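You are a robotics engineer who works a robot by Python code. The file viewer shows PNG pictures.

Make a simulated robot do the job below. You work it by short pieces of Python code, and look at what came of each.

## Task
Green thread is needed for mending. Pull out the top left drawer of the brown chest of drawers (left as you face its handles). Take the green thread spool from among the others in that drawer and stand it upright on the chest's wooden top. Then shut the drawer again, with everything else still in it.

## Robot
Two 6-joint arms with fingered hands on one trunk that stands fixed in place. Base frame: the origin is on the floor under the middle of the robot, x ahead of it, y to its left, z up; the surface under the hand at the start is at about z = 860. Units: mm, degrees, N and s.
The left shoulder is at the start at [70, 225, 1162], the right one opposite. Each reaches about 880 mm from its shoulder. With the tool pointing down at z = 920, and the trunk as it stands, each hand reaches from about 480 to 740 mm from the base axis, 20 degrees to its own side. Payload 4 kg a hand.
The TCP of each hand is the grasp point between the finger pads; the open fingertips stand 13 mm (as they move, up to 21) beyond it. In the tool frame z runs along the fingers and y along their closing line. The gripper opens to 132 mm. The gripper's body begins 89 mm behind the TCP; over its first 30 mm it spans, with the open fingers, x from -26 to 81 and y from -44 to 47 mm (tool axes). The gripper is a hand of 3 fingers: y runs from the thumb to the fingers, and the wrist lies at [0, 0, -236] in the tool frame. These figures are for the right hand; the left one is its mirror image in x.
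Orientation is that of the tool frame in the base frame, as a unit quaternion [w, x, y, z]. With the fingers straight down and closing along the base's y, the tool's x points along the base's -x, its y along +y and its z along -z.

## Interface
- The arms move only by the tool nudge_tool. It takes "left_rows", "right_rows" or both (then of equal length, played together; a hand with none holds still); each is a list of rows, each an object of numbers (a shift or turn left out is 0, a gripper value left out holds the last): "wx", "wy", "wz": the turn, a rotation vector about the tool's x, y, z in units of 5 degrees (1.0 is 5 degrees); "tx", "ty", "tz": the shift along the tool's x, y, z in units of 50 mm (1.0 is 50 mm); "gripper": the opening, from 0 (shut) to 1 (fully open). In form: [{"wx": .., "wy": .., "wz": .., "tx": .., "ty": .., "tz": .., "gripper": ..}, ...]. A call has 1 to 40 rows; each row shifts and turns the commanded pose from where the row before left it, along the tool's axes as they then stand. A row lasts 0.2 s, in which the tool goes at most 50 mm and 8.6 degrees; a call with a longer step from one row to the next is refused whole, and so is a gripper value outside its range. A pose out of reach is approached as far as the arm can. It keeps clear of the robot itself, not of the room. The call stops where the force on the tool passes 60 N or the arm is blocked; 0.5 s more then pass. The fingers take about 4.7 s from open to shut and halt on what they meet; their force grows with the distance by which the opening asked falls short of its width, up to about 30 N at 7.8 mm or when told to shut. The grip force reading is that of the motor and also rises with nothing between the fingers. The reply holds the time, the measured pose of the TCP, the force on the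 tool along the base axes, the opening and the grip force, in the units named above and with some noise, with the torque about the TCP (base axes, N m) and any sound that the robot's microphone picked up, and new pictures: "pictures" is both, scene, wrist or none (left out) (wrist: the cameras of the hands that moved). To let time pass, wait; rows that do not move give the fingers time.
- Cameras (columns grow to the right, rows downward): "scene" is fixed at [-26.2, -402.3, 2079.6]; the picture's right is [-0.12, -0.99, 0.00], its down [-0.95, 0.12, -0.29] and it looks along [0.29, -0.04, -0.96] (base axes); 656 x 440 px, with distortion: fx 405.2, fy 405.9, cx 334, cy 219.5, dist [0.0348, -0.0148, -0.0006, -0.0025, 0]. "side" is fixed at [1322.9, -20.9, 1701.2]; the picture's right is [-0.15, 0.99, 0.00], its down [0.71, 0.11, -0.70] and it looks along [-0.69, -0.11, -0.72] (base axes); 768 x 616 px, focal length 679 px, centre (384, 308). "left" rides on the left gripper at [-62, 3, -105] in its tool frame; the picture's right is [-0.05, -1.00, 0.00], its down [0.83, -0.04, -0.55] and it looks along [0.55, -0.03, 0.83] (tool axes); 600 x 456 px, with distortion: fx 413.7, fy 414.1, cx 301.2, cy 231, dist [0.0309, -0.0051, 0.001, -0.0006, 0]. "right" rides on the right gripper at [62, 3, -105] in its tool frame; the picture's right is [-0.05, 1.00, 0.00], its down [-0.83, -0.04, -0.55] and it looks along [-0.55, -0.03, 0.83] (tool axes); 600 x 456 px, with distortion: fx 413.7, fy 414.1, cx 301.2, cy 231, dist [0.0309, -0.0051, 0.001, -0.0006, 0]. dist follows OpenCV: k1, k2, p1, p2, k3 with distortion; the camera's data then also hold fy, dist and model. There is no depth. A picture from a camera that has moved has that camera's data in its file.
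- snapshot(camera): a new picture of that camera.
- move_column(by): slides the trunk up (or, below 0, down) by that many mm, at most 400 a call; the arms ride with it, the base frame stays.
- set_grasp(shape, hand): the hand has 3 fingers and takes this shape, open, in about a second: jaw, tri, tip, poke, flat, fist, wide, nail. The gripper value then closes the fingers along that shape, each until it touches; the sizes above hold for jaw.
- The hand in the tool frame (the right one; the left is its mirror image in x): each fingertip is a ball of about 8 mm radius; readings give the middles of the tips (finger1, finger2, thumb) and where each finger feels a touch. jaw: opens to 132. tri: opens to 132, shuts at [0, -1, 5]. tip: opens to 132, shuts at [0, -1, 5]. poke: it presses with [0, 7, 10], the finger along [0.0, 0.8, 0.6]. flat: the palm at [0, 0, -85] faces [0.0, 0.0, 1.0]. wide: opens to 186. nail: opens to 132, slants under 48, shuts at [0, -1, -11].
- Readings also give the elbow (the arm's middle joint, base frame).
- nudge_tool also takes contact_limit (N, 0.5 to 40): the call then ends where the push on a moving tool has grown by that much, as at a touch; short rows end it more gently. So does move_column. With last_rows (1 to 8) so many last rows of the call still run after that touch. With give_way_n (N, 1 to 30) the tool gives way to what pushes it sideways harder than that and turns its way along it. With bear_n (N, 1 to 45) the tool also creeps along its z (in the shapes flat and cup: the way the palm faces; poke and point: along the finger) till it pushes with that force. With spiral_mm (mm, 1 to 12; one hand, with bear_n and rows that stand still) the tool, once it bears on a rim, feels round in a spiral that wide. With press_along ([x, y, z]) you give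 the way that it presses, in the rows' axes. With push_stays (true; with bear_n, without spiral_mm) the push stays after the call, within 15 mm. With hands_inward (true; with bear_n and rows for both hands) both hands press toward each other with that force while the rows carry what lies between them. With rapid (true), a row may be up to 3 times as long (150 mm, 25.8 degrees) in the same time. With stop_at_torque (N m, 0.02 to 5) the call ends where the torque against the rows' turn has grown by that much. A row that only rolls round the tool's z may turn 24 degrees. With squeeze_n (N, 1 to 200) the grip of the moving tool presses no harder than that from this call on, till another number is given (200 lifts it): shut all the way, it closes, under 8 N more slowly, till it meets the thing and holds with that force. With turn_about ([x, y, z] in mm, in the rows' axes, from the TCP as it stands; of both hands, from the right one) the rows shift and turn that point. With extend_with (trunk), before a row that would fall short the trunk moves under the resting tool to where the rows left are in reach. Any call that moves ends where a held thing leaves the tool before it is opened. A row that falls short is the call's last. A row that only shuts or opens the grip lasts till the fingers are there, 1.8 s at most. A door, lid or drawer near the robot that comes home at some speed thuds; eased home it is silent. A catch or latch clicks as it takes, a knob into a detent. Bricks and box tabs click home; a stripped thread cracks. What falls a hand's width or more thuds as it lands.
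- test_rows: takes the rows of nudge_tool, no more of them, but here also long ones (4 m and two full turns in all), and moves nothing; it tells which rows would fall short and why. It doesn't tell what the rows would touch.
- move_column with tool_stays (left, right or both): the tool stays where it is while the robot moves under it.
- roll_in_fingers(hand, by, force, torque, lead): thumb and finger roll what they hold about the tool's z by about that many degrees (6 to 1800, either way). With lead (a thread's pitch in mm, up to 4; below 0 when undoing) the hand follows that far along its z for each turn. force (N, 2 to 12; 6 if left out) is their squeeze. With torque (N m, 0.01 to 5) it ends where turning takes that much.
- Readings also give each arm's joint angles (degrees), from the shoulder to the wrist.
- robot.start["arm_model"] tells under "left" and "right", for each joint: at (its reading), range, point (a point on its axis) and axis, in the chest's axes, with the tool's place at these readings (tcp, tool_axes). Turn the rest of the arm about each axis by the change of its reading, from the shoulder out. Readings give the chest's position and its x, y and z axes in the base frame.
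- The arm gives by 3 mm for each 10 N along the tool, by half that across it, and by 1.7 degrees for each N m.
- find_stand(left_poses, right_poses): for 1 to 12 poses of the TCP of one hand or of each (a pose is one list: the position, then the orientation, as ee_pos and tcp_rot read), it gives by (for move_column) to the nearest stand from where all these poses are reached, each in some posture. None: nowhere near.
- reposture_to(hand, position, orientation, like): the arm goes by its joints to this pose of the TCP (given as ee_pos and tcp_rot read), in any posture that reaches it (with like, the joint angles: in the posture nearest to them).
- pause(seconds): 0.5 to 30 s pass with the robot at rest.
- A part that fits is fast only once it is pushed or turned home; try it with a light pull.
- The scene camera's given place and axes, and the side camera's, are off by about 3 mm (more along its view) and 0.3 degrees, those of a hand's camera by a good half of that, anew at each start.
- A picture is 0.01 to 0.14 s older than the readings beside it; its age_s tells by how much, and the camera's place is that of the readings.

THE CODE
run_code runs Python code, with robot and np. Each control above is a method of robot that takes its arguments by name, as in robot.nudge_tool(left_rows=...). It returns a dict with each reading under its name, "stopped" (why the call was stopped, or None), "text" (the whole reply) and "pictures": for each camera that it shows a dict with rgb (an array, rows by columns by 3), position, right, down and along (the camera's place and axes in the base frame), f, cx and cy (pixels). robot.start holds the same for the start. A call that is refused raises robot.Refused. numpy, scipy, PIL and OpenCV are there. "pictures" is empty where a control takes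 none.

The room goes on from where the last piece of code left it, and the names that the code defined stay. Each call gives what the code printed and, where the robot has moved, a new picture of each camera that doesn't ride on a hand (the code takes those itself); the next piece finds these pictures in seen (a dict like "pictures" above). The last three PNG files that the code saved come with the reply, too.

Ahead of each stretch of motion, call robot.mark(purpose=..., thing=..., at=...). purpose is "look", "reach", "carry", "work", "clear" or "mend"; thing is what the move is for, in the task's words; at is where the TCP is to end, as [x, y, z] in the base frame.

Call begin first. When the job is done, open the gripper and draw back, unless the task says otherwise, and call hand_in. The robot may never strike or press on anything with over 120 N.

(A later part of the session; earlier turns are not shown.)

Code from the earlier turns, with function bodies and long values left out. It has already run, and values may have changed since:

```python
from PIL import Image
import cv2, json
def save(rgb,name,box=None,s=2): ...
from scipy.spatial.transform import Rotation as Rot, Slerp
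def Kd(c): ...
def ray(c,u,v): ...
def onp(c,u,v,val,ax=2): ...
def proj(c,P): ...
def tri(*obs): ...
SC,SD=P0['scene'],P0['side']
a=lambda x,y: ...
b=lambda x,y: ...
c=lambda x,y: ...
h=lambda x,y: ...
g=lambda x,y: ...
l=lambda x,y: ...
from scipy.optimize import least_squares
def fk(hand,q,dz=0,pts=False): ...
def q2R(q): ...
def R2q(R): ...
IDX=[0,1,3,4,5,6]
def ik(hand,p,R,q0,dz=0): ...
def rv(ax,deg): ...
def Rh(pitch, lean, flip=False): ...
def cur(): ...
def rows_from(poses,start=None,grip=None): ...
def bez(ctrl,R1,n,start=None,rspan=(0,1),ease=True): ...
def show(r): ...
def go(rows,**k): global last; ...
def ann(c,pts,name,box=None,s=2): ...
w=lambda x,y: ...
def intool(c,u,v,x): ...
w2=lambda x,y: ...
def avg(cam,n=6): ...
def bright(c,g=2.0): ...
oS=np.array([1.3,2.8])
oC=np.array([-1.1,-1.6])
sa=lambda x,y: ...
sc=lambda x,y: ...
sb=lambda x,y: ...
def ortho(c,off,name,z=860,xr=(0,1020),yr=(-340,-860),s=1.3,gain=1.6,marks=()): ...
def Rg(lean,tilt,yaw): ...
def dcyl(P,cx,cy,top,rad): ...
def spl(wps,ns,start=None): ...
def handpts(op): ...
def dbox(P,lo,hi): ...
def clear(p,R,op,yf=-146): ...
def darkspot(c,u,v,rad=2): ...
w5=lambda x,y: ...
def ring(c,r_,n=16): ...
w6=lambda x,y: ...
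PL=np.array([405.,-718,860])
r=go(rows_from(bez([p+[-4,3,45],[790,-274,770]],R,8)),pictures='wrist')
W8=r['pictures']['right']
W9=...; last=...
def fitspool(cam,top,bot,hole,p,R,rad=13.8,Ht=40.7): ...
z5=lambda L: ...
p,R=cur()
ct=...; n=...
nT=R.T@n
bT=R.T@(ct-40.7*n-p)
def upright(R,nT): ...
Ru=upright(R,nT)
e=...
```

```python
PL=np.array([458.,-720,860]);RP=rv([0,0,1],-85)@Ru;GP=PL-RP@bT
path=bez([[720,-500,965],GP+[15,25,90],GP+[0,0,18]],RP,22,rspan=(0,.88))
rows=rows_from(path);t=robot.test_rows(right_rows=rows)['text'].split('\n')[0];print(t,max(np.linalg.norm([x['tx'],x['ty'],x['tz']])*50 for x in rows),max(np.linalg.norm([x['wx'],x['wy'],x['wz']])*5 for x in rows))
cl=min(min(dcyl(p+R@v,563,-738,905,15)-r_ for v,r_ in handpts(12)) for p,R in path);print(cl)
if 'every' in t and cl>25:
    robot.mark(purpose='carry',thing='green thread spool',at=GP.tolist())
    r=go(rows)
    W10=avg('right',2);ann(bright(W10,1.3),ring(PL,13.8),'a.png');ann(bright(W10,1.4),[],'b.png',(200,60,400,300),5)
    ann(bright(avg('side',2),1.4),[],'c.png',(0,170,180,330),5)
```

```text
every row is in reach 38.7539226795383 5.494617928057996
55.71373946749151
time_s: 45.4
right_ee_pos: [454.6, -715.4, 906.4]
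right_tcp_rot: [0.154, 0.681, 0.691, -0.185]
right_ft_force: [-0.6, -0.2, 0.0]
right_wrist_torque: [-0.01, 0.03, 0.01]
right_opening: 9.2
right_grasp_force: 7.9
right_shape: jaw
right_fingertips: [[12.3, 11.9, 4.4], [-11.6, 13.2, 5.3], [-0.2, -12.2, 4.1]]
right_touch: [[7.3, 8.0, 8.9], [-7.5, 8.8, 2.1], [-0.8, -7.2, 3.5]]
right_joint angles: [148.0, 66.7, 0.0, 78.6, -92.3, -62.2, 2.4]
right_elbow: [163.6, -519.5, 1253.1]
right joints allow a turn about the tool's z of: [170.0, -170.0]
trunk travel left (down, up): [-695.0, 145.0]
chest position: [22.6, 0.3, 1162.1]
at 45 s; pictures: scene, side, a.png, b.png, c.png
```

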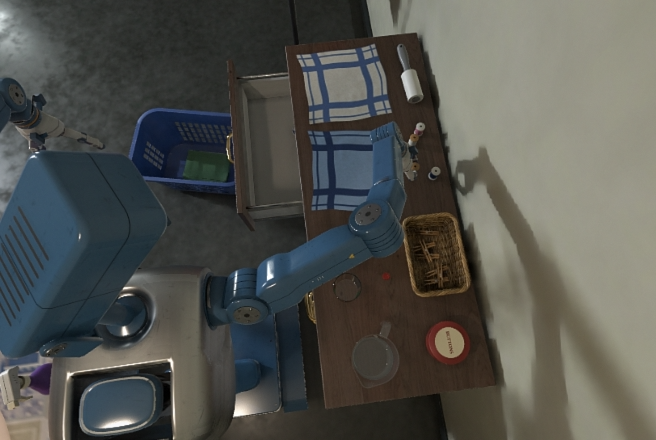

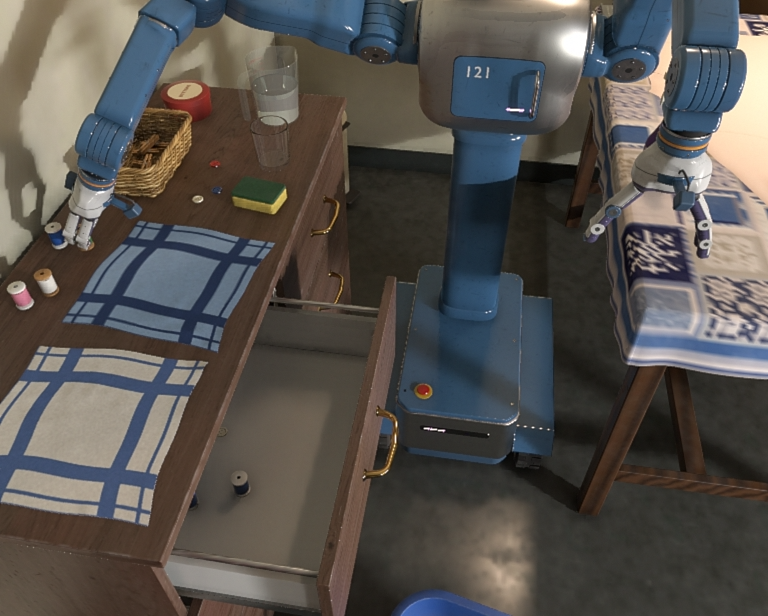

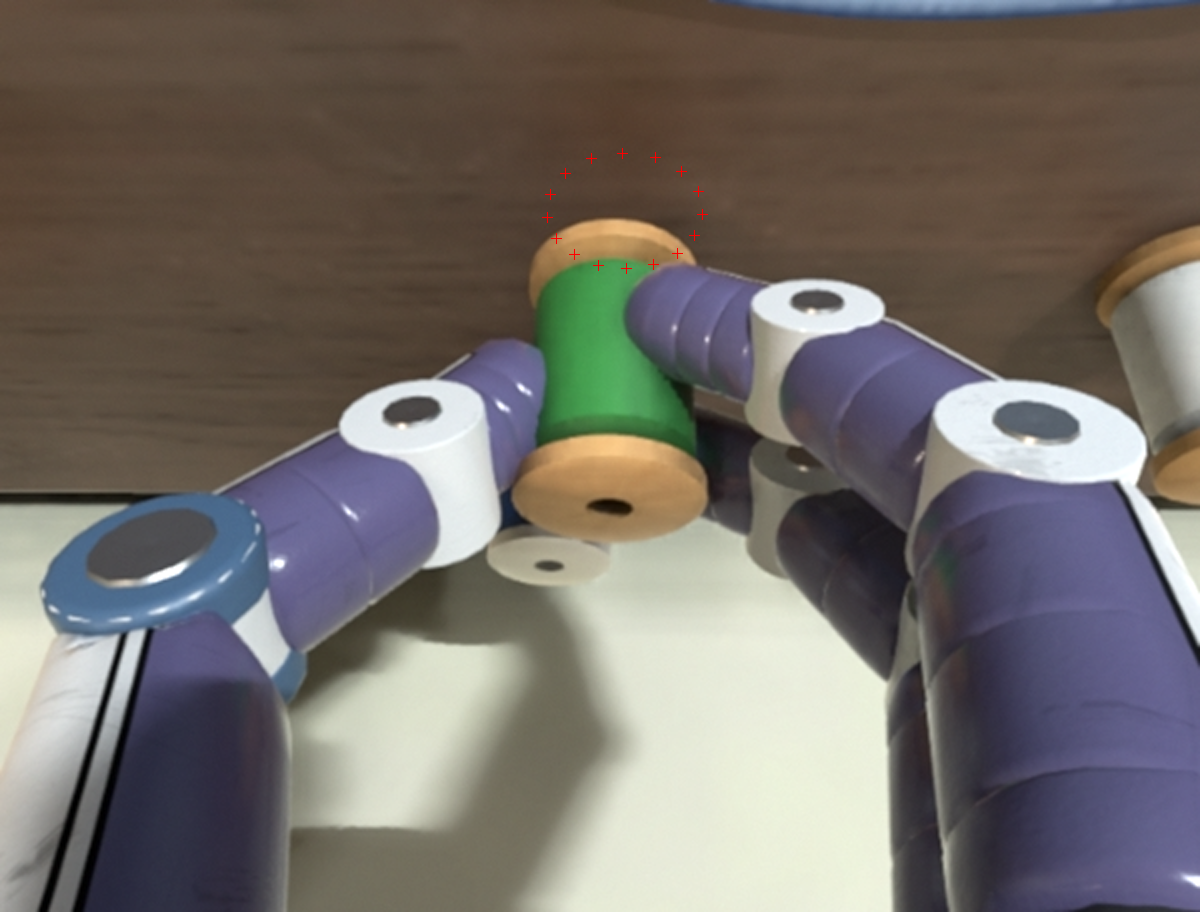

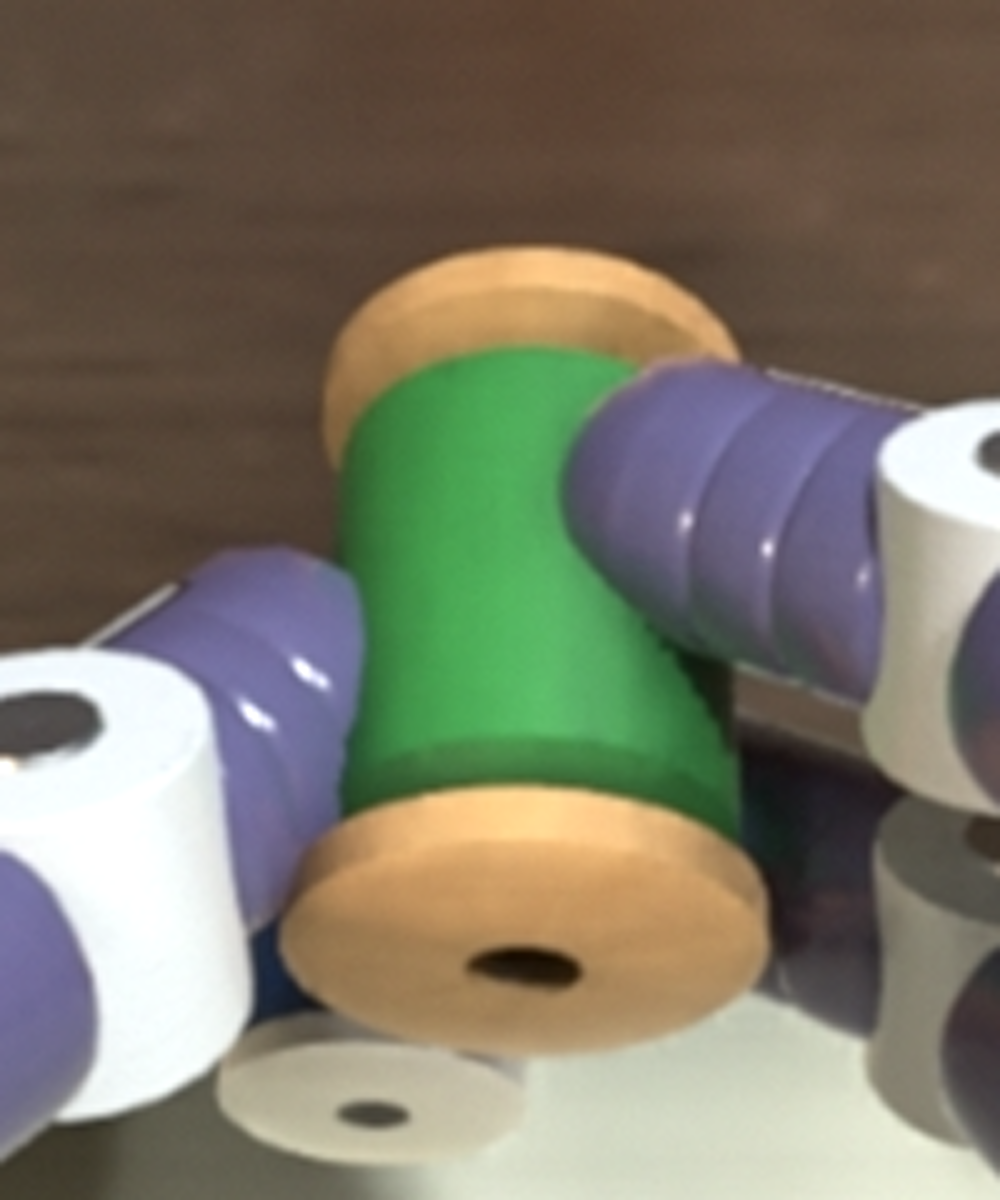

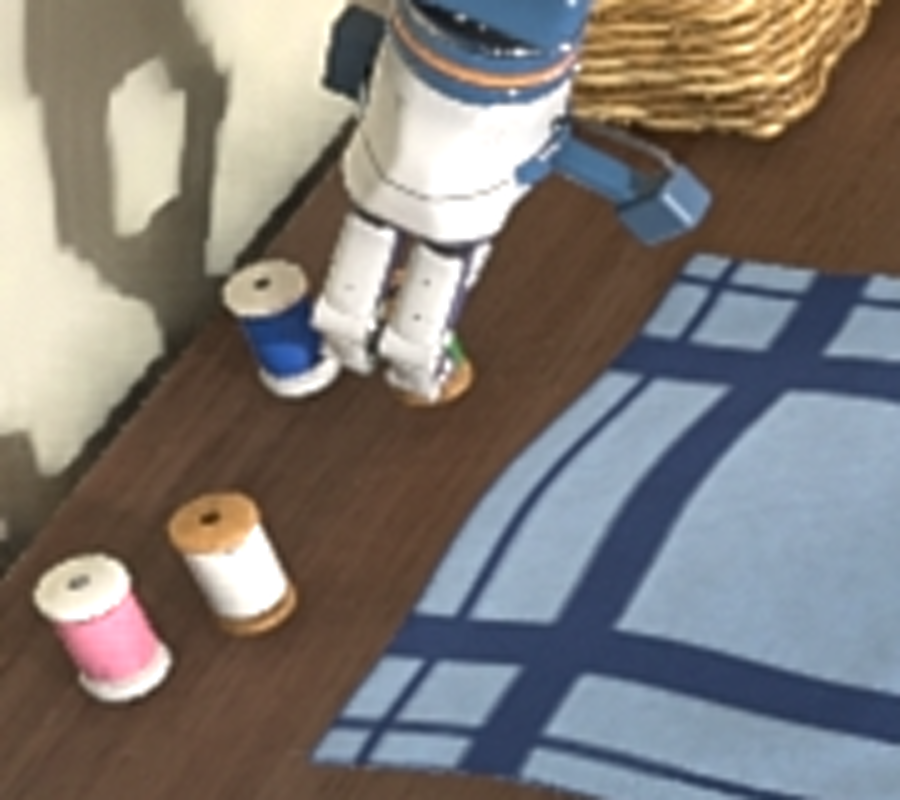

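```python
p,R=cur();print(R@nT*100,p+R@bT)
dzs=np.cumsum([4,4,3,2]+[1.5]*9)
r=go(rows_from([(p+[0,-min(d,12)/6,-d],R) for d in dzs]),contact_limit=2.0,pictures='wrist')
p,R=cur();print(p+R@bT)
W11=r['pictures']['right'];ann(bright(W11,1.3),[],'a.png')
```

```text
[  0.4   0.1 100. ] [ 457.5 -717.7  877.6]
time_s: 47.8
right_ee_pos: [452.6, -717.6, 887.8]
right_tcp_rot: [0.154, 0.681, 0.691, -0.185]
right_ft_force: [0.8, -0.2, -0.3]
right_wrist_torque: [-0.02, -0.05, -0.03]
right_opening: 9.3
right_grasp_force: 7.6
right_shape: jaw
right_fingertips: [[12.3, 11.9, 4.4], [-11.6, 13.2, 5.3], [-0.2, -12.2, 4.1]]
right_touch: [[6.9, 9.4, 9.3], [-8.5, 9.0, 2.1], [-1.6, -6.7, 3.4]]
right_joint angles: [143.8, 65.5, 0.0, 77.5, -90.7, -58.7, 3.1]
right_elbow: [172.8, -517.9, 1253.5]
right joints allow a turn about the tool's z of: [170.0, -170.0]
trunk travel left (down, up): [-695.0, 145.0]
chest position: [22.1, 0.8, 1162.1]
stopped in row 10 (right hand): the force on the tool changed by as much as was asked; the commanded pose now lies on the row's line, as far along as the tool got
[ 455.5 -719.9  859. ]
at 48 s; pictures: scene, side, a.png
```

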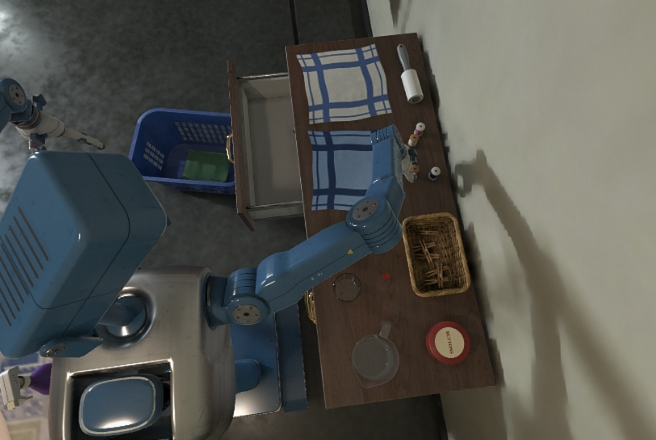

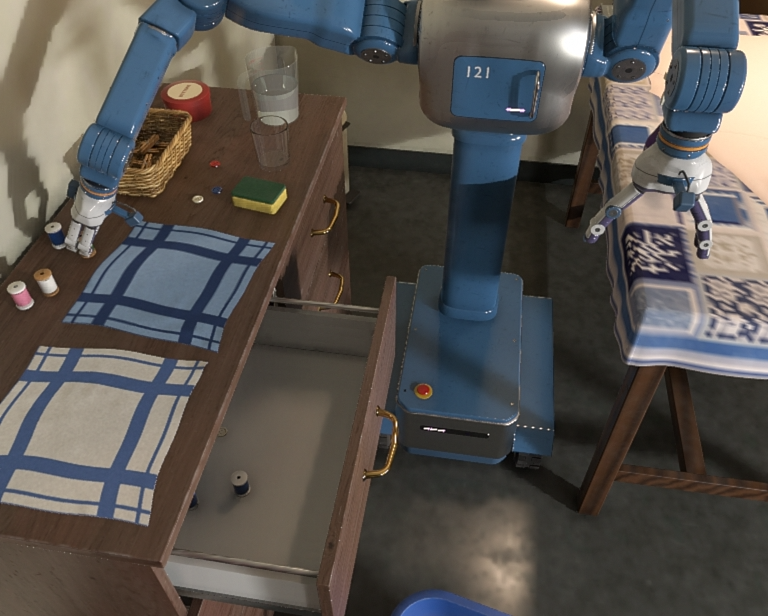

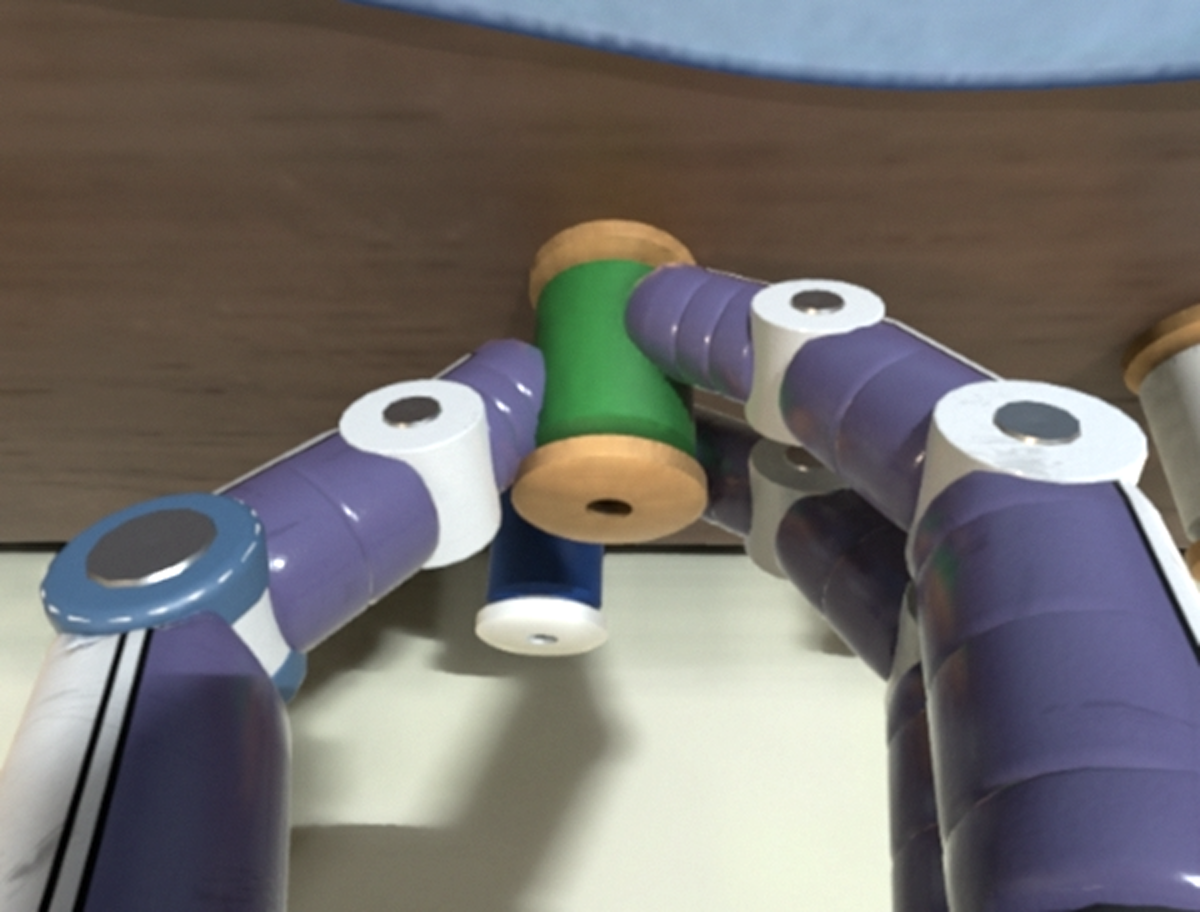

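```python
p,R=cur()
robot.mark(purpose='clear',thing='green thread spool',at=(p-60*R[:,2]).tolist())
r=go([dict(gripper=0.35)],pictures='wrist');ann(bright(r['pictures']['right'],1.3),[],'a.png')
p,R=cur()
back=spl([(p-22*R[:,2],R),(p-65*R[:,2],R),([560,-500,965],rv([0,0,1],38)@R),([705,-230,930],Rg(28,4,-8)),([738,-108,880],Rh(88,26)),([730,-79,812],Rh(88,23)),([715,-87,768],Rh(77,20)),([706,-99,741],Rh(65,19))],[2,2,7,8,4,3,2,3])
q=last['right_joint angles']
for i,(p_,R_) in enumerate(back):
    q,e=ik('right',p_,R_,q);print(i,p_,np.round(q[IDX]),round(e),{k_:v for k_,v in clear(p_,R_,25,-145).items() if k_ in('front','bar','top')},round(min(dcyl(p_+R_@v,455.5,-720,901,14)-r_ for v,r_ in handpts(45))))
rows=rows_from(back,grip=[0.35]*5+[0.19]*(len(back)-5))
print(robot.test_rows(right_rows=rows)['text'].split('\n')[0],max(np.linalg.norm([x['tx'],x['ty'],x['tz']])*50 for x in rows),max(np.linalg.norm([x['wx'],x['wy'],x['wz']])*5 for x in rows))
```

```text
time_s: 49.0
right_ee_pos: [452.6, -717.7, 887.6]
right_tcp_rot: [0.154, 0.681, 0.691, -0.185]
right_ft_force: [0.4, 0.4, 0.6]
right_mean force: [-0.19, 0.09, 0.47]
right_wrist_torque: [-0.05, 0.01, -0.01]
right_opening: 45.8
right_grasp_force: 0.1
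right_shape: jaw
right_fingertips: [[12.5, 30.2, 5.9], [-11.4, 30.5, 5.5], [0.3, -31.0, 3.9]]
right_joint angles: [143.8, 65.5, 0.0, 77.4, -90.7, -58.7, 3.1]
right_elbow: [172.9, -515.6, 1253.7]
right joints allow a turn about the tool's z of: [170.0, -170.0]
trunk travel left (down, up): [-695.0, 145.0]
chest position: [22.2, 0.7, 1162.1]
0 [ 452.9 -713.6  895.4] [146.  66.  79. -92. -61.   3.] 0 {'front': 439, 'bar': 560, 'top': 15} 7
1 [ 453.5 -707.5  907. ] [149.  67.  80. -93. -63.   4.] 0 {'front': 437, 'bar': 560, 'top': 27} 8
2 [ 454.1 -699.1  927.8] [154.  67.  82. -94. -67.   4.] 0 {'front': 435, 'bar': 562, 'top': 48} 23
3 [ 455.1 -687.4  945.1] [157.  67.  85. -95. -71.   5.] 0 {'front': 431, 'bar': 560, 'top': 65} 41
4 [ 460.  -670.8  950.4] [158.  67.  88. -95. -71.   6.] 0 {'front': 418, 'bar': 549, 'top': 70} 53
5 [ 470.6 -648.7  954.9] [159.  65.  91. -95. -70.   6.] 0 {'front': 400, 'bar': 533, 'top': 75} 66
6 [ 485.7 -622.4  958.5] [158.  61.  94. -94. -67.   5.] 0 {'front': 379, 'bar': 514, 'top': 78} 85
7 [ 503.7 -593.1  961.4] [157.  57.  97. -92. -63.   4.] 0 {'front': 357, 'bar': 494, 'top': 81} 110
8 [ 523.1 -562.1  963.4] [155.  52. 100. -89. -57.   1.] 0 {'front': 335, 'bar': 474, 'top': 83} 139
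9 [ 542.3 -530.6  964.6] [153.  46. 102. -86. -51.  -1.] 0 {'front': 315, 'bar': 454, 'top': 84} 170
10 [ 560. -500.  965.] [151.  40. 103. -83. -46.  -3.] 0 {'front': 295, 'bar': 427, 'top': 85} 202
11 [ 577.6 -469.1  964.2] [149.  34. 103. -79. -40.  -6.] 0 {'front': 276, 'bar': 399, 'top': 84} 234
12 [ 597.  -436.3  962.1] [147.  28. 102. -75. -35. -10.] 0 {'front': 256, 'bar': 369, 'top': 82} 265
13 [ 617.4 -402.1  958.7] [144.  22. 101. -69. -29. -16.] 0 {'front': 227, 'bar': 339, 'top': 78} 297
14 [ 638.  -367.1  954.3] [142.  16.  99. -61. -25. -23.] 0 {'front': 196, 'bar': 310, 'top': 75} 332
15 [ 657.9 -331.8  949.1] [139.  10.  97. -51. -21. -33.] 0 {'front': 165, 'bar': 283, 'top': 77} 368
16 [ 676.2 -296.9  943.2] [136.   5.  93. -40. -19. -43.] 0 {'front': 137, 'bar': 258, 'top': 81} 404
17 [ 692.2 -262.7  936.7] [134.   0.  90. -30. -18. -54.] 0 {'front': 111, 'bar': 233, 'top': 96} 440
18 [ 705. -230.  930.] [132.  -4.  87. -21. -18. -61.] 0 {'front': 87, 'bar': 210, 'top': 117} 473
19 [ 716.3 -195.7  921.4] [129.  -8.  83. -13. -19. -67.] 0 {'front': 68, 'bar': 189, 'top': 142} 507
20 [ 726.9 -160.2  909.7] [126. -11.  78.  -7. -21. -71.] 0 {'front': 56, 'bar': 169, 'top': 163} 542
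21 [ 734.9 -129.1  895.7] [122. -14.  73.  -4. -22. -73.] 0 {'front': 49, 'bar': 152, 'top': 184} 572
22 [ 738. -108.  880.] [119. -16.  69.  -3. -23. -73.] 0 {'front': 36, 'bar': 138, 'top': 198} 592
23 [736.8 -94.1 860.1] [116. -17.  67.  -3. -24. -71.] 0 {'front': 28, 'bar': 121, 'top': 206} 603
24 [733.9 -83.3 835.9] [113. -17.  64.  -5. -24. -69.] 0 {'front': 23, 'bar': 99, 'top': 214} 612
25 [730. -79. 812.] [109. -18.  61.  -8. -25. -66.] 0 {'front': 13, 'bar': 76, 'top': 218} 615
26 [722.6 -82.  787.7] [105. -19.  57. -17. -29. -58.] 0 {'front': 6, 'bar': 53, 'top': 219} 613
27 [715. -87. 768.] [101. -20.  53. -27. -35. -51.] 0 {'front': 6, 'bar': 36, 'top': 220} 611
28 [710.8 -91.  755.4] [ 97. -21.  49. -33. -39. -47.] 0 {'front': 6, 'bar': 25, 'top': 221} 610
29 [707.5 -95.  745.6] [ 94. -22.  45. -38. -44. -45.] 0 {'front': 6, 'bar': 16, 'top': 222} 609
30 [706. -99. 741.] [ 91. -22.  42. -42. -47. -43.] 0 {'front': 6, 'bar': 10, 'top': 222} 608
every row is in reach 40.82995162365799 7.200180361606908
at 49 s; pictures: scene, side, a.png
```

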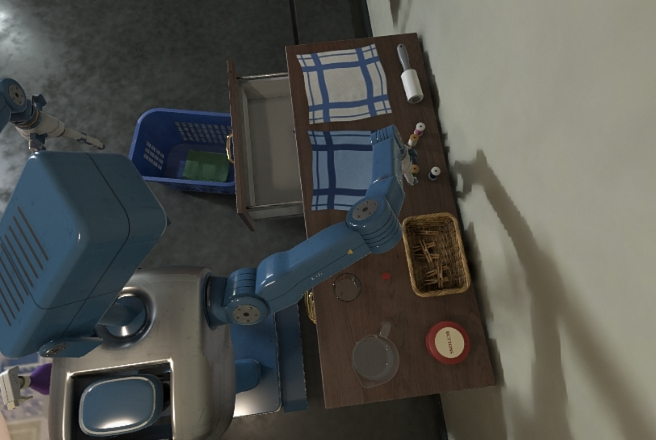

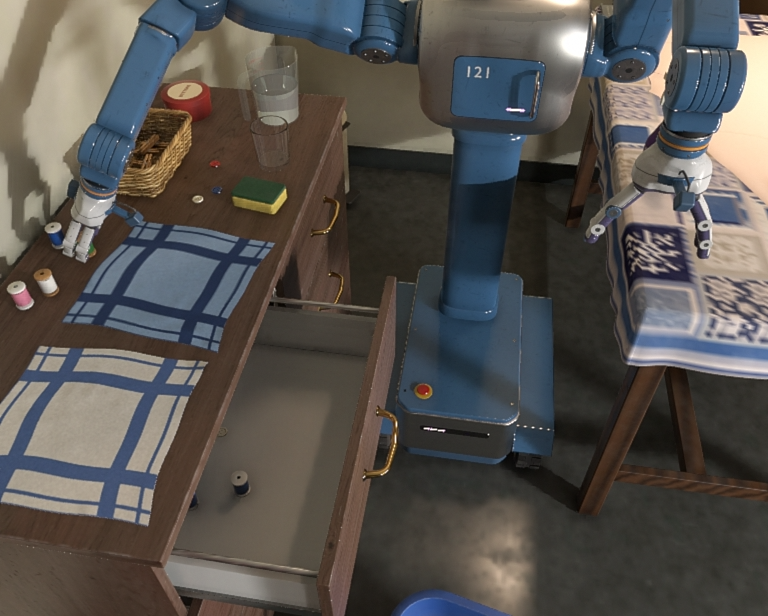

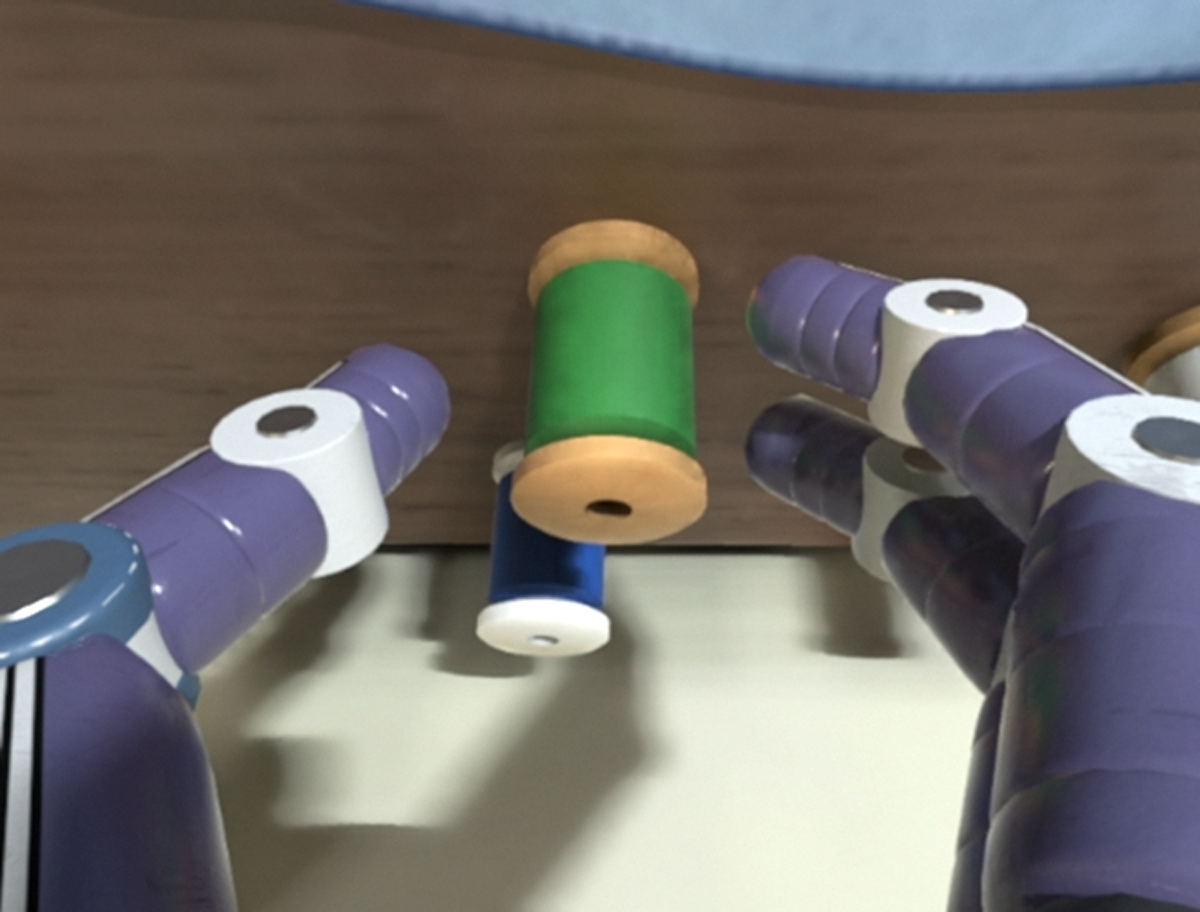

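```python
r=robot.nudge_tool(right_rows=rows_from(back[:4],grip=0.36));last=r;print(r['stopped'])
robot.mark(purpose='reach',thing='handle of the top left drawer',at=[701,-109,714])
r=go(rows_from(back[4:],grip=0.18),pictures='wrist')
W12=r['pictures']['right'];ann(W12,[[700,-107.5,719]],'a.png')
```

```text
None
time_s: 56.5
right_ee_pos: [704.2, -98.1, 743.4]
right_tcp_rot: [0.162, -0.034, 0.962, -0.215]
right_ft_force: [-0.5, 0.2, -0.3]
right_wrist_torque: [-0.02, -0.01, -0.02]
right_opening: 22.4
right_grasp_force: 0.1
right_shape: jaw
right_fingertips: [[11.8, 20.5, 5.6], [-11.5, 20.1, 4.3], [0.2, -20.1, 4.3]]
right_joint angles: [92.0, -22.7, 0.0, 42.7, -42.2, -47.1, -42.2]
right_elbow: [367.1, -101.2, 1143.8]
right joints allow a turn about the tool's z of: [220.0, -120.0]
trunk travel left (down, up): [-695.0, 145.0]
chest position: [22.3, 0.7, 1162.1]
at 56 s; pictures: scene, side, a.png
```

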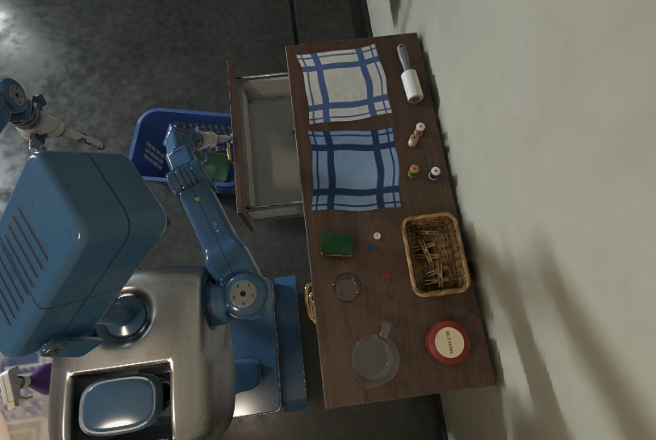

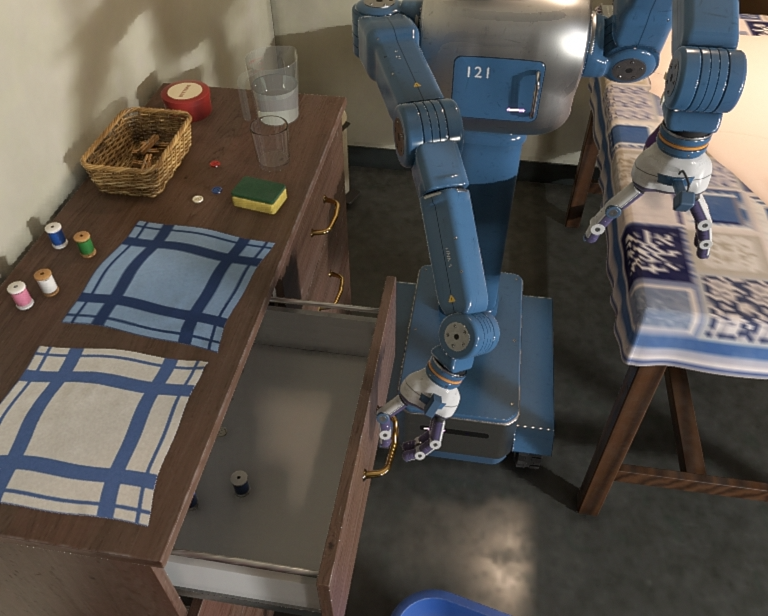

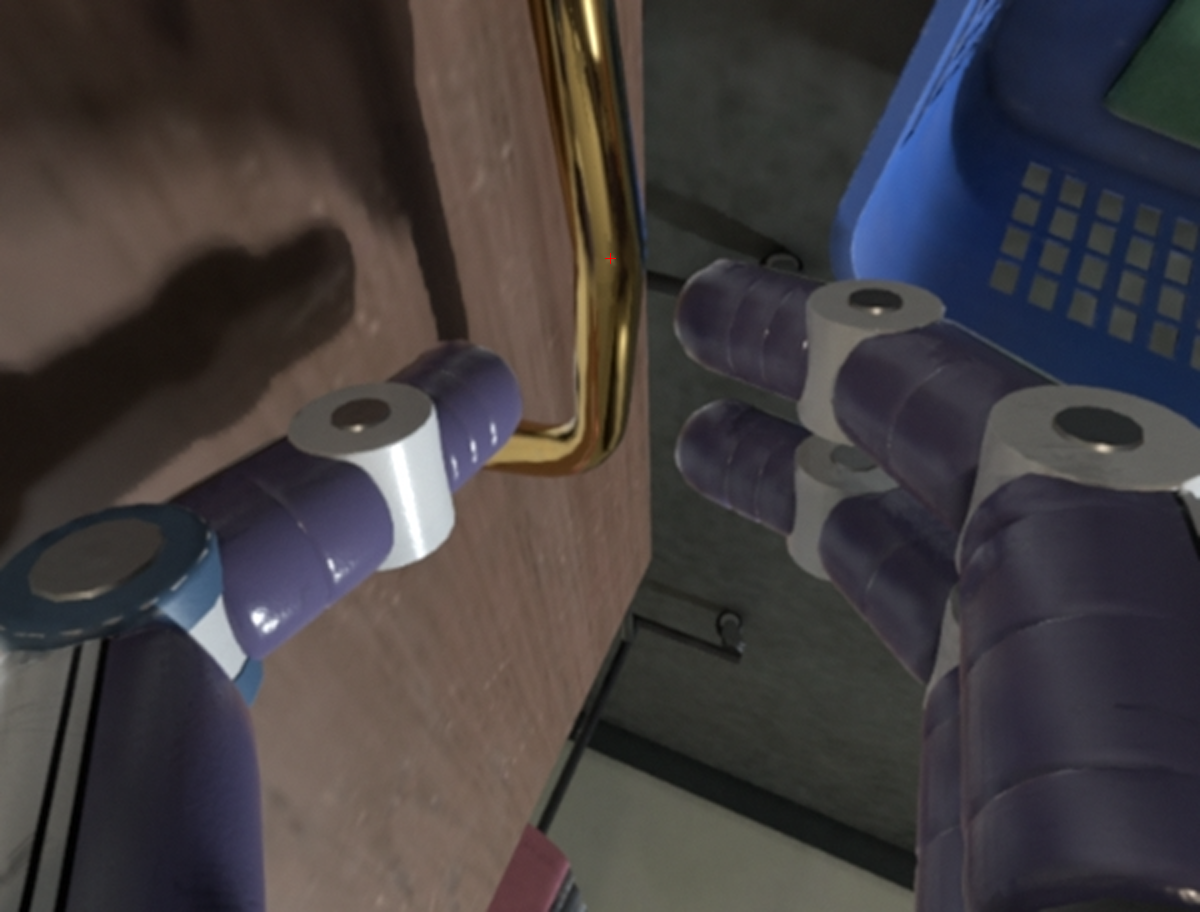

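```python
RC=Rh(61,19)
r=go(rows_from(spl([([703,-104,730],Rh(62,19)),([702,-109.5,714],RC)],[2,3]),grip=0.18),contact_limit=6)
if not r['stopped']:
    r=go([dict(gripper=0.0)],squeeze_n=15)
    p,R=cur()
    robot.mark(purpose='work',thing='top left drawer',at=[float(p[0]),-333,float(p[2])])
    ys=list(np.linspace(p[1]-4,-320,21))+[-324,-327,-329.5,-332,-334,-336,-338,-340,-342]
    r=go(rows_from([([p[0],y,p[2]],R) for y in ys]),contact_limit=14,pictures='wrist')
    W13=r['pictures']['right'];ann(W13,[],'a.png')
    SD13=avg('side',4)
    Image.fromarray(cv2.resize(np.hstack([np.asarray(SD['rgb'])[360:616,140:320],SD13['rgb'][360:616,140:320]]).astype(np.uint8),None,fx=4,fy=4,interpolation=cv2.INTER_CUBIC)).save('b.png')
```

```text
time_s: 57.8
right_ee_pos: [703.3, -107.3, 725.0]
right_tcp_rot: [0.156, -0.038, 0.956, -0.244]
right_ft_force: [-0.4, -0.5, -1.1]
right_wrist_torque: [0.03, 0.02, 0.02]
right_opening: 22.4
right_grasp_force: 0.0
right_shape: jaw
right_fingertips: [[11.8, 20.5, 5.6], [-11.5, 20.1, 4.3], [0.2, -20.1, 4.3]]
right_joint angles: [85.8, -22.1, 0.0, 35.3, -46.5, -51.7, -42.2]
right_elbow: [368.7, -101.7, 1111.5]
right hand out of reach, approached as far as the arm can: row 4 (row 4: the arm is stretched; short by 6.0 mm and 0.0 degrees)
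right joints allow a turn about the tool's z of: [220.0, -120.0]
trunk travel left (down, up): [-695.0, 145.0]
chest position: [22.3, 0.8, 1162.1]
time_s: 59.3
right_ee_pos: [703.7, -108.1, 724.0]
right_tcp_rot: [0.154, -0.038, 0.956, -0.245]
right_ft_force: [-1.4, 0.0, 0.1]
right_mean force: [-0.43, -0.07, 0.07]
right_wrist_torque: [0.0, -0.05, 0.03]
right_opening: 3.6
right_grasp_force: 14.7
right_shape: jaw
right_fingertips: [[12.0, 9.0, 5.2], [-12.5, 13.1, 5.3], [-0.3, -9.1, 4.0]]
right_touch: [[10.2, 7.1, 1.0], [-10.6, 7.3, 3.8], [-1.3, -2.9, 2.3]]
right_joint angles: [84.7, -21.9, 0.0, 33.3, -46.3, -52.7, -43.2]
right_elbow: [362.5, -104.5, 1107.7]
right joints allow a turn about the tool's z of: [220.0, -120.0]
trunk travel left (down, up): [-695.0, 145.0]
chest position: [22.1, 0.5, 1162.1]
time_s: 70.0
right_ee_pos: [703.1, -343.9, 715.9]
right_tcp_rot: [0.155, -0.04, 0.957, -0.241]
right_ft_force: [-3.3, 0.2, -4.6]
right_wrist_torque: [-0.14, 0.06, 0.05]
right_opening: 0.0
right_grasp_force: 14.6
right_shape: jaw
right_fingertips: [[12.2, 3.6, 3.5], [-11.7, 8.9, 4.9], [0.5, 0.6, 0.6]]
right_touch: [-, [-11.6, 10.6, -1.6], -]
right_joint angles: [95.0, 1.2, 0.0, 57.7, -62.5, -30.0, -42.1]
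right_elbow: [393.6, -233.5, 1162.7]
right joints allow a turn about the tool's z of: [220.0, -120.0]
trunk travel left (down, up): [-695.0, 145.0]
chest position: [23.5, -0.5, 1161.8]
heard: click
at 70 s; pictures: scene, side, a.png, b.png
```

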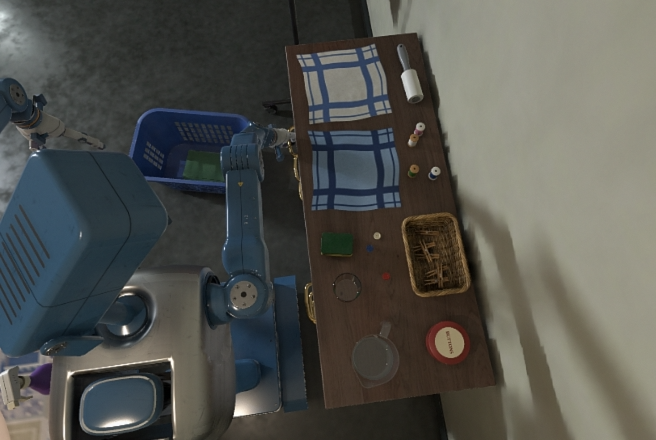

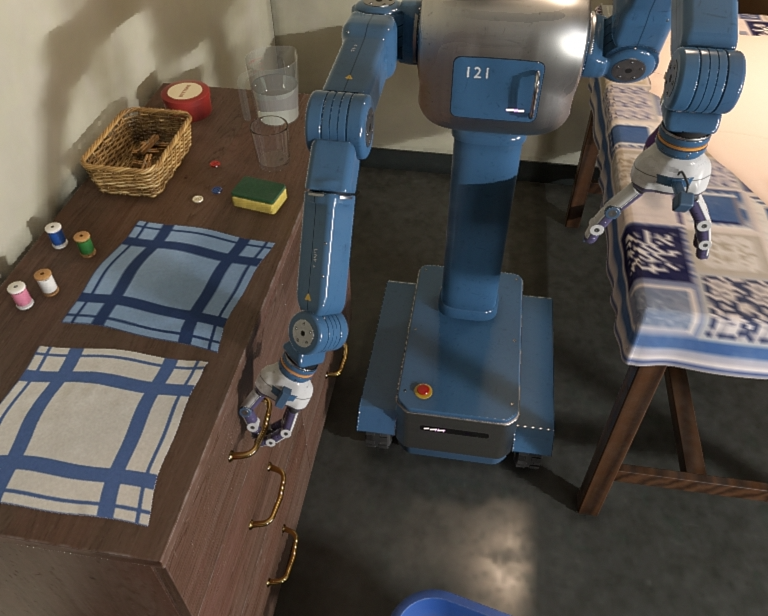

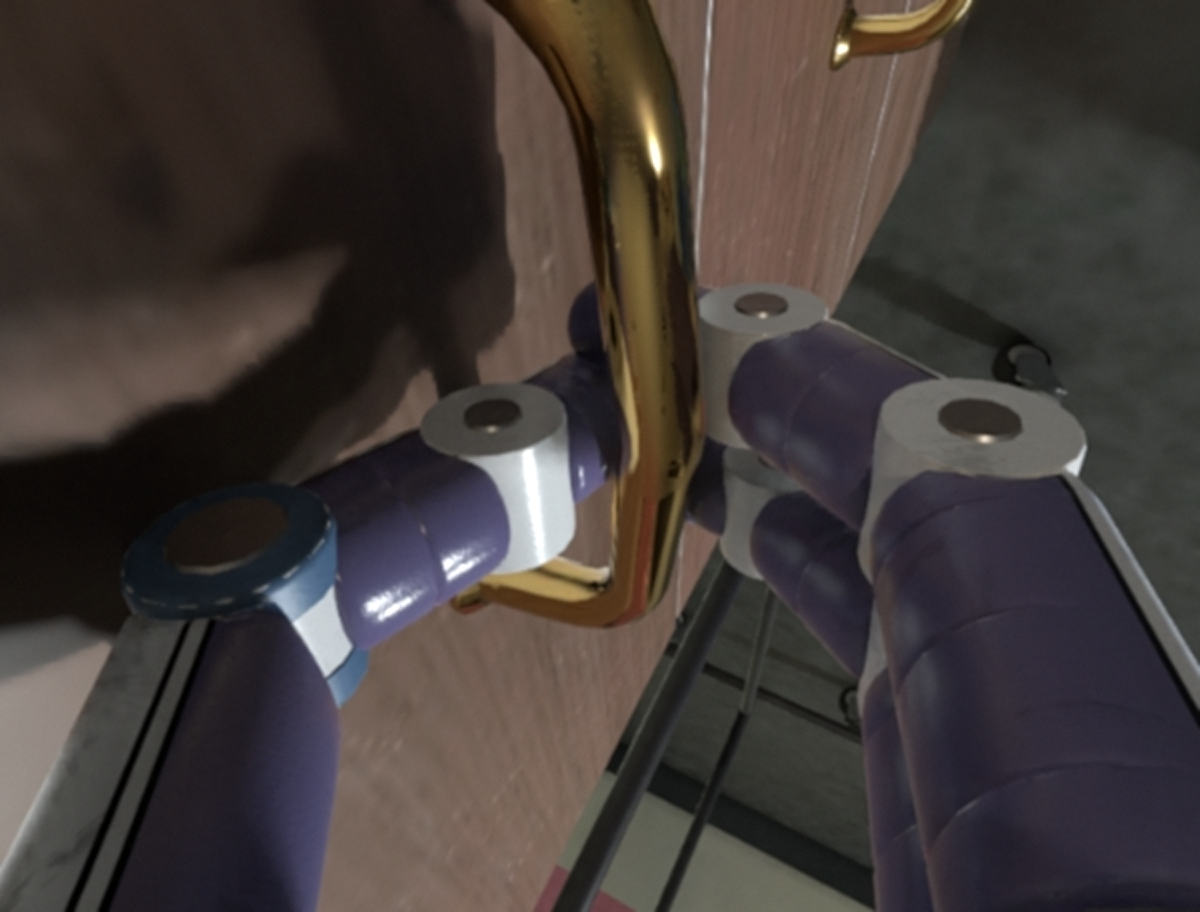

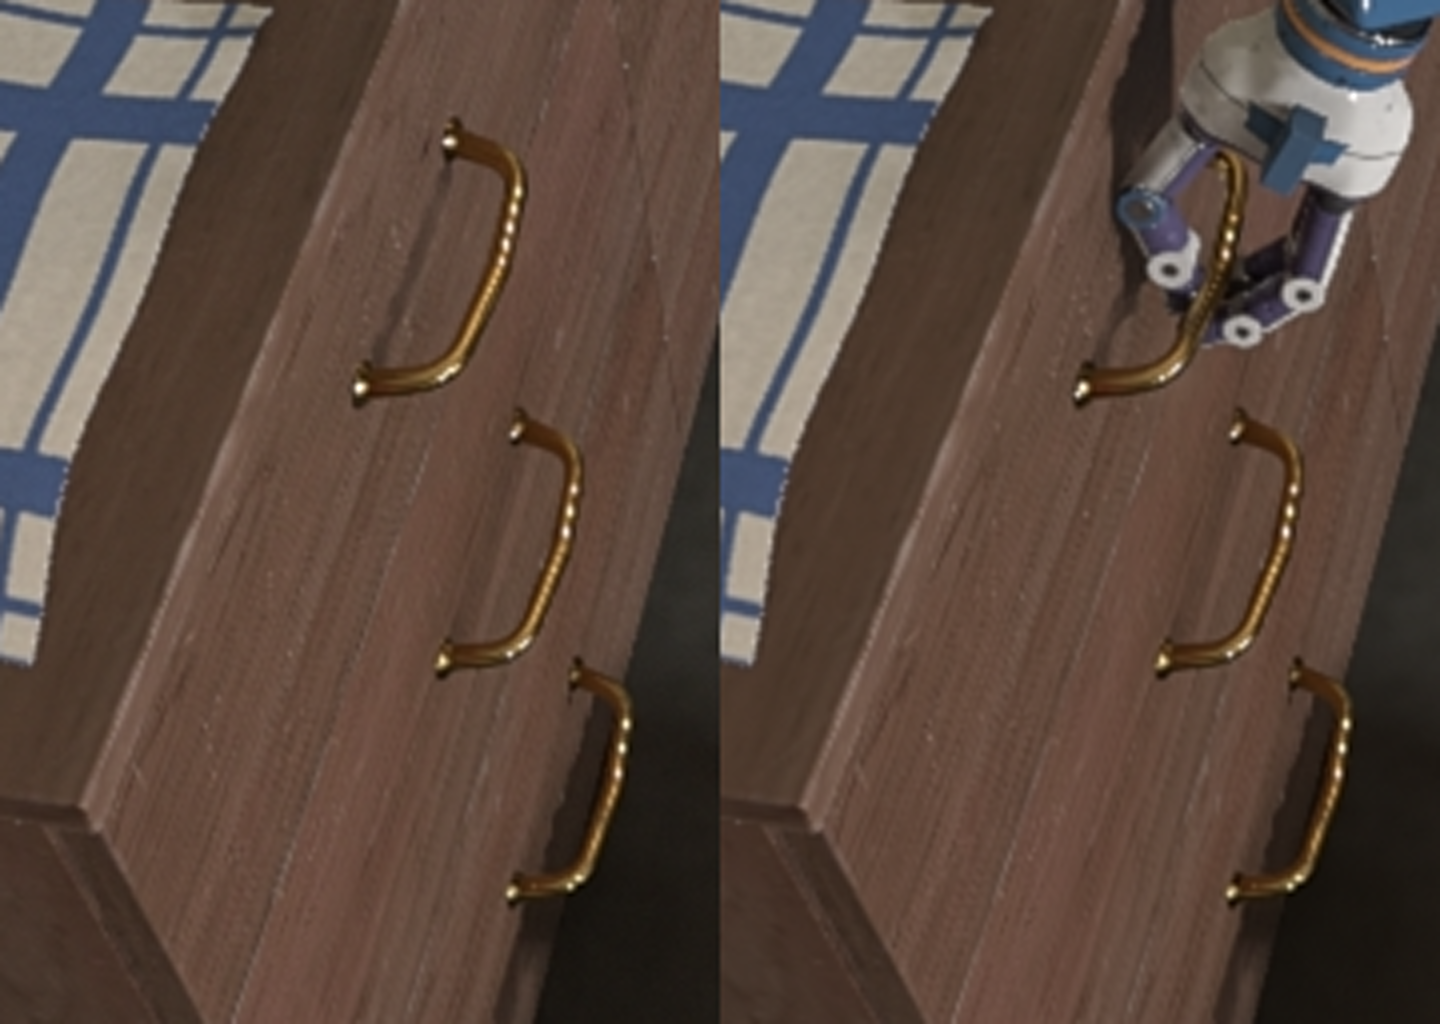

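```python
p,R=cur();END=np.array([650.,-250,850])
robot.mark(purpose='clear',thing='handle of the top left drawer',at=END.tolist())
r=go(rows_from([(p+[0,d,0],R) for d in (0.5,2.5,5,7.5,9.5,11)],grip=0.19))
if not r['stopped'] and r['right_opening']>20:
    p,R=cur()
    r=go(rows_from(bez([p-60*R[:,2],END],R,10),grip=[0.19]*4+[0.5]*6))
SD14=avg('side',5);SC14=avg('scene',5)
def shift(A,B,box):
    f=lambda I:cv2.GaussianBlur(np.asarray(I,np.float32)[box[1]:box[3],box[0]:box[2]].mean(2),(0,0),.8)
    M=np.eye(2,3,dtype=np.float32);cv2.findTransformECC(f(A),f(B),M,cv2.MOTION_TRANSLATION);return M[:,2].round(2).tolist()
print('handle shift px',shift(SD['rgb'],SD14['rgb'],(224,445,262,467)),'ref',shift(SD['rgb'],SD14['rgb'],(245,510,282,533)))
ann(bright(SD14,1.4),[],'a.png',(0,190,170,330),6)
Image.fromarray(ortho(SC14,oC,'',s=1)).save('b.png')
```

```text
time_s: 72.9
right_ee_pos: [705.8, -330.1, 721.1]
right_tcp_rot: [0.157, -0.039, 0.957, -0.24]
right_ft_force: [0.2, 0.9, 0.1]
right_wrist_torque: [0.01, 0.0, 0.0]
right_opening: 25.5
right_grasp_force: 0.0
right_shape: jaw
right_fingertips: [[11.9, 20.9, 5.5], [-12.3, 21.7, 5.3], [-0.2, -23.5, 4.6]]
right_joint angles: [95.5, 0.0, 0.0, 57.6, -61.4, -30.7, -42.0]
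right_elbow: [396.6, -226.2, 1163.9]
right joints allow a turn about the tool's z of: [220.0, -120.0]
trunk travel left (down, up): [-695.0, 145.0]
chest position: [22.2, -0.0, 1161.7]
time_s: 75.4
right_ee_pos: [648.0, -250.3, 849.7]
right_tcp_rot: [0.16, -0.04, 0.956, -0.242]
right_ft_force: [0.7, 0.0, -0.8]
right_wrist_torque: [0.02, 0.0, -0.03]
right_opening: 65.6
right_grasp_force: 0.1
right_shape: jaw
right_fingertips: [[12.1, 41.0, 4.4], [-12.2, 40.7, 5.3], [-0.5, -41.6, 3.7]]
right_joint angles: [122.3, -13.1, 0.0, 88.6, -56.2, -29.0, -33.4]
right_elbow: [353.2, -153.6, 1304.4]
right joints allow a turn about the tool's z of: [210.0, -130.0]
trunk travel left (down, up): [-695.0, 145.0]
chest position: [21.8, 0.1, 1161.7]
handle shift px [-0.03999999910593033, -0.029999999329447746] ref [0.03999999910593033, 0.05000000074505806]
at 75 s; pictures: scene, side, a.png, b.png
```

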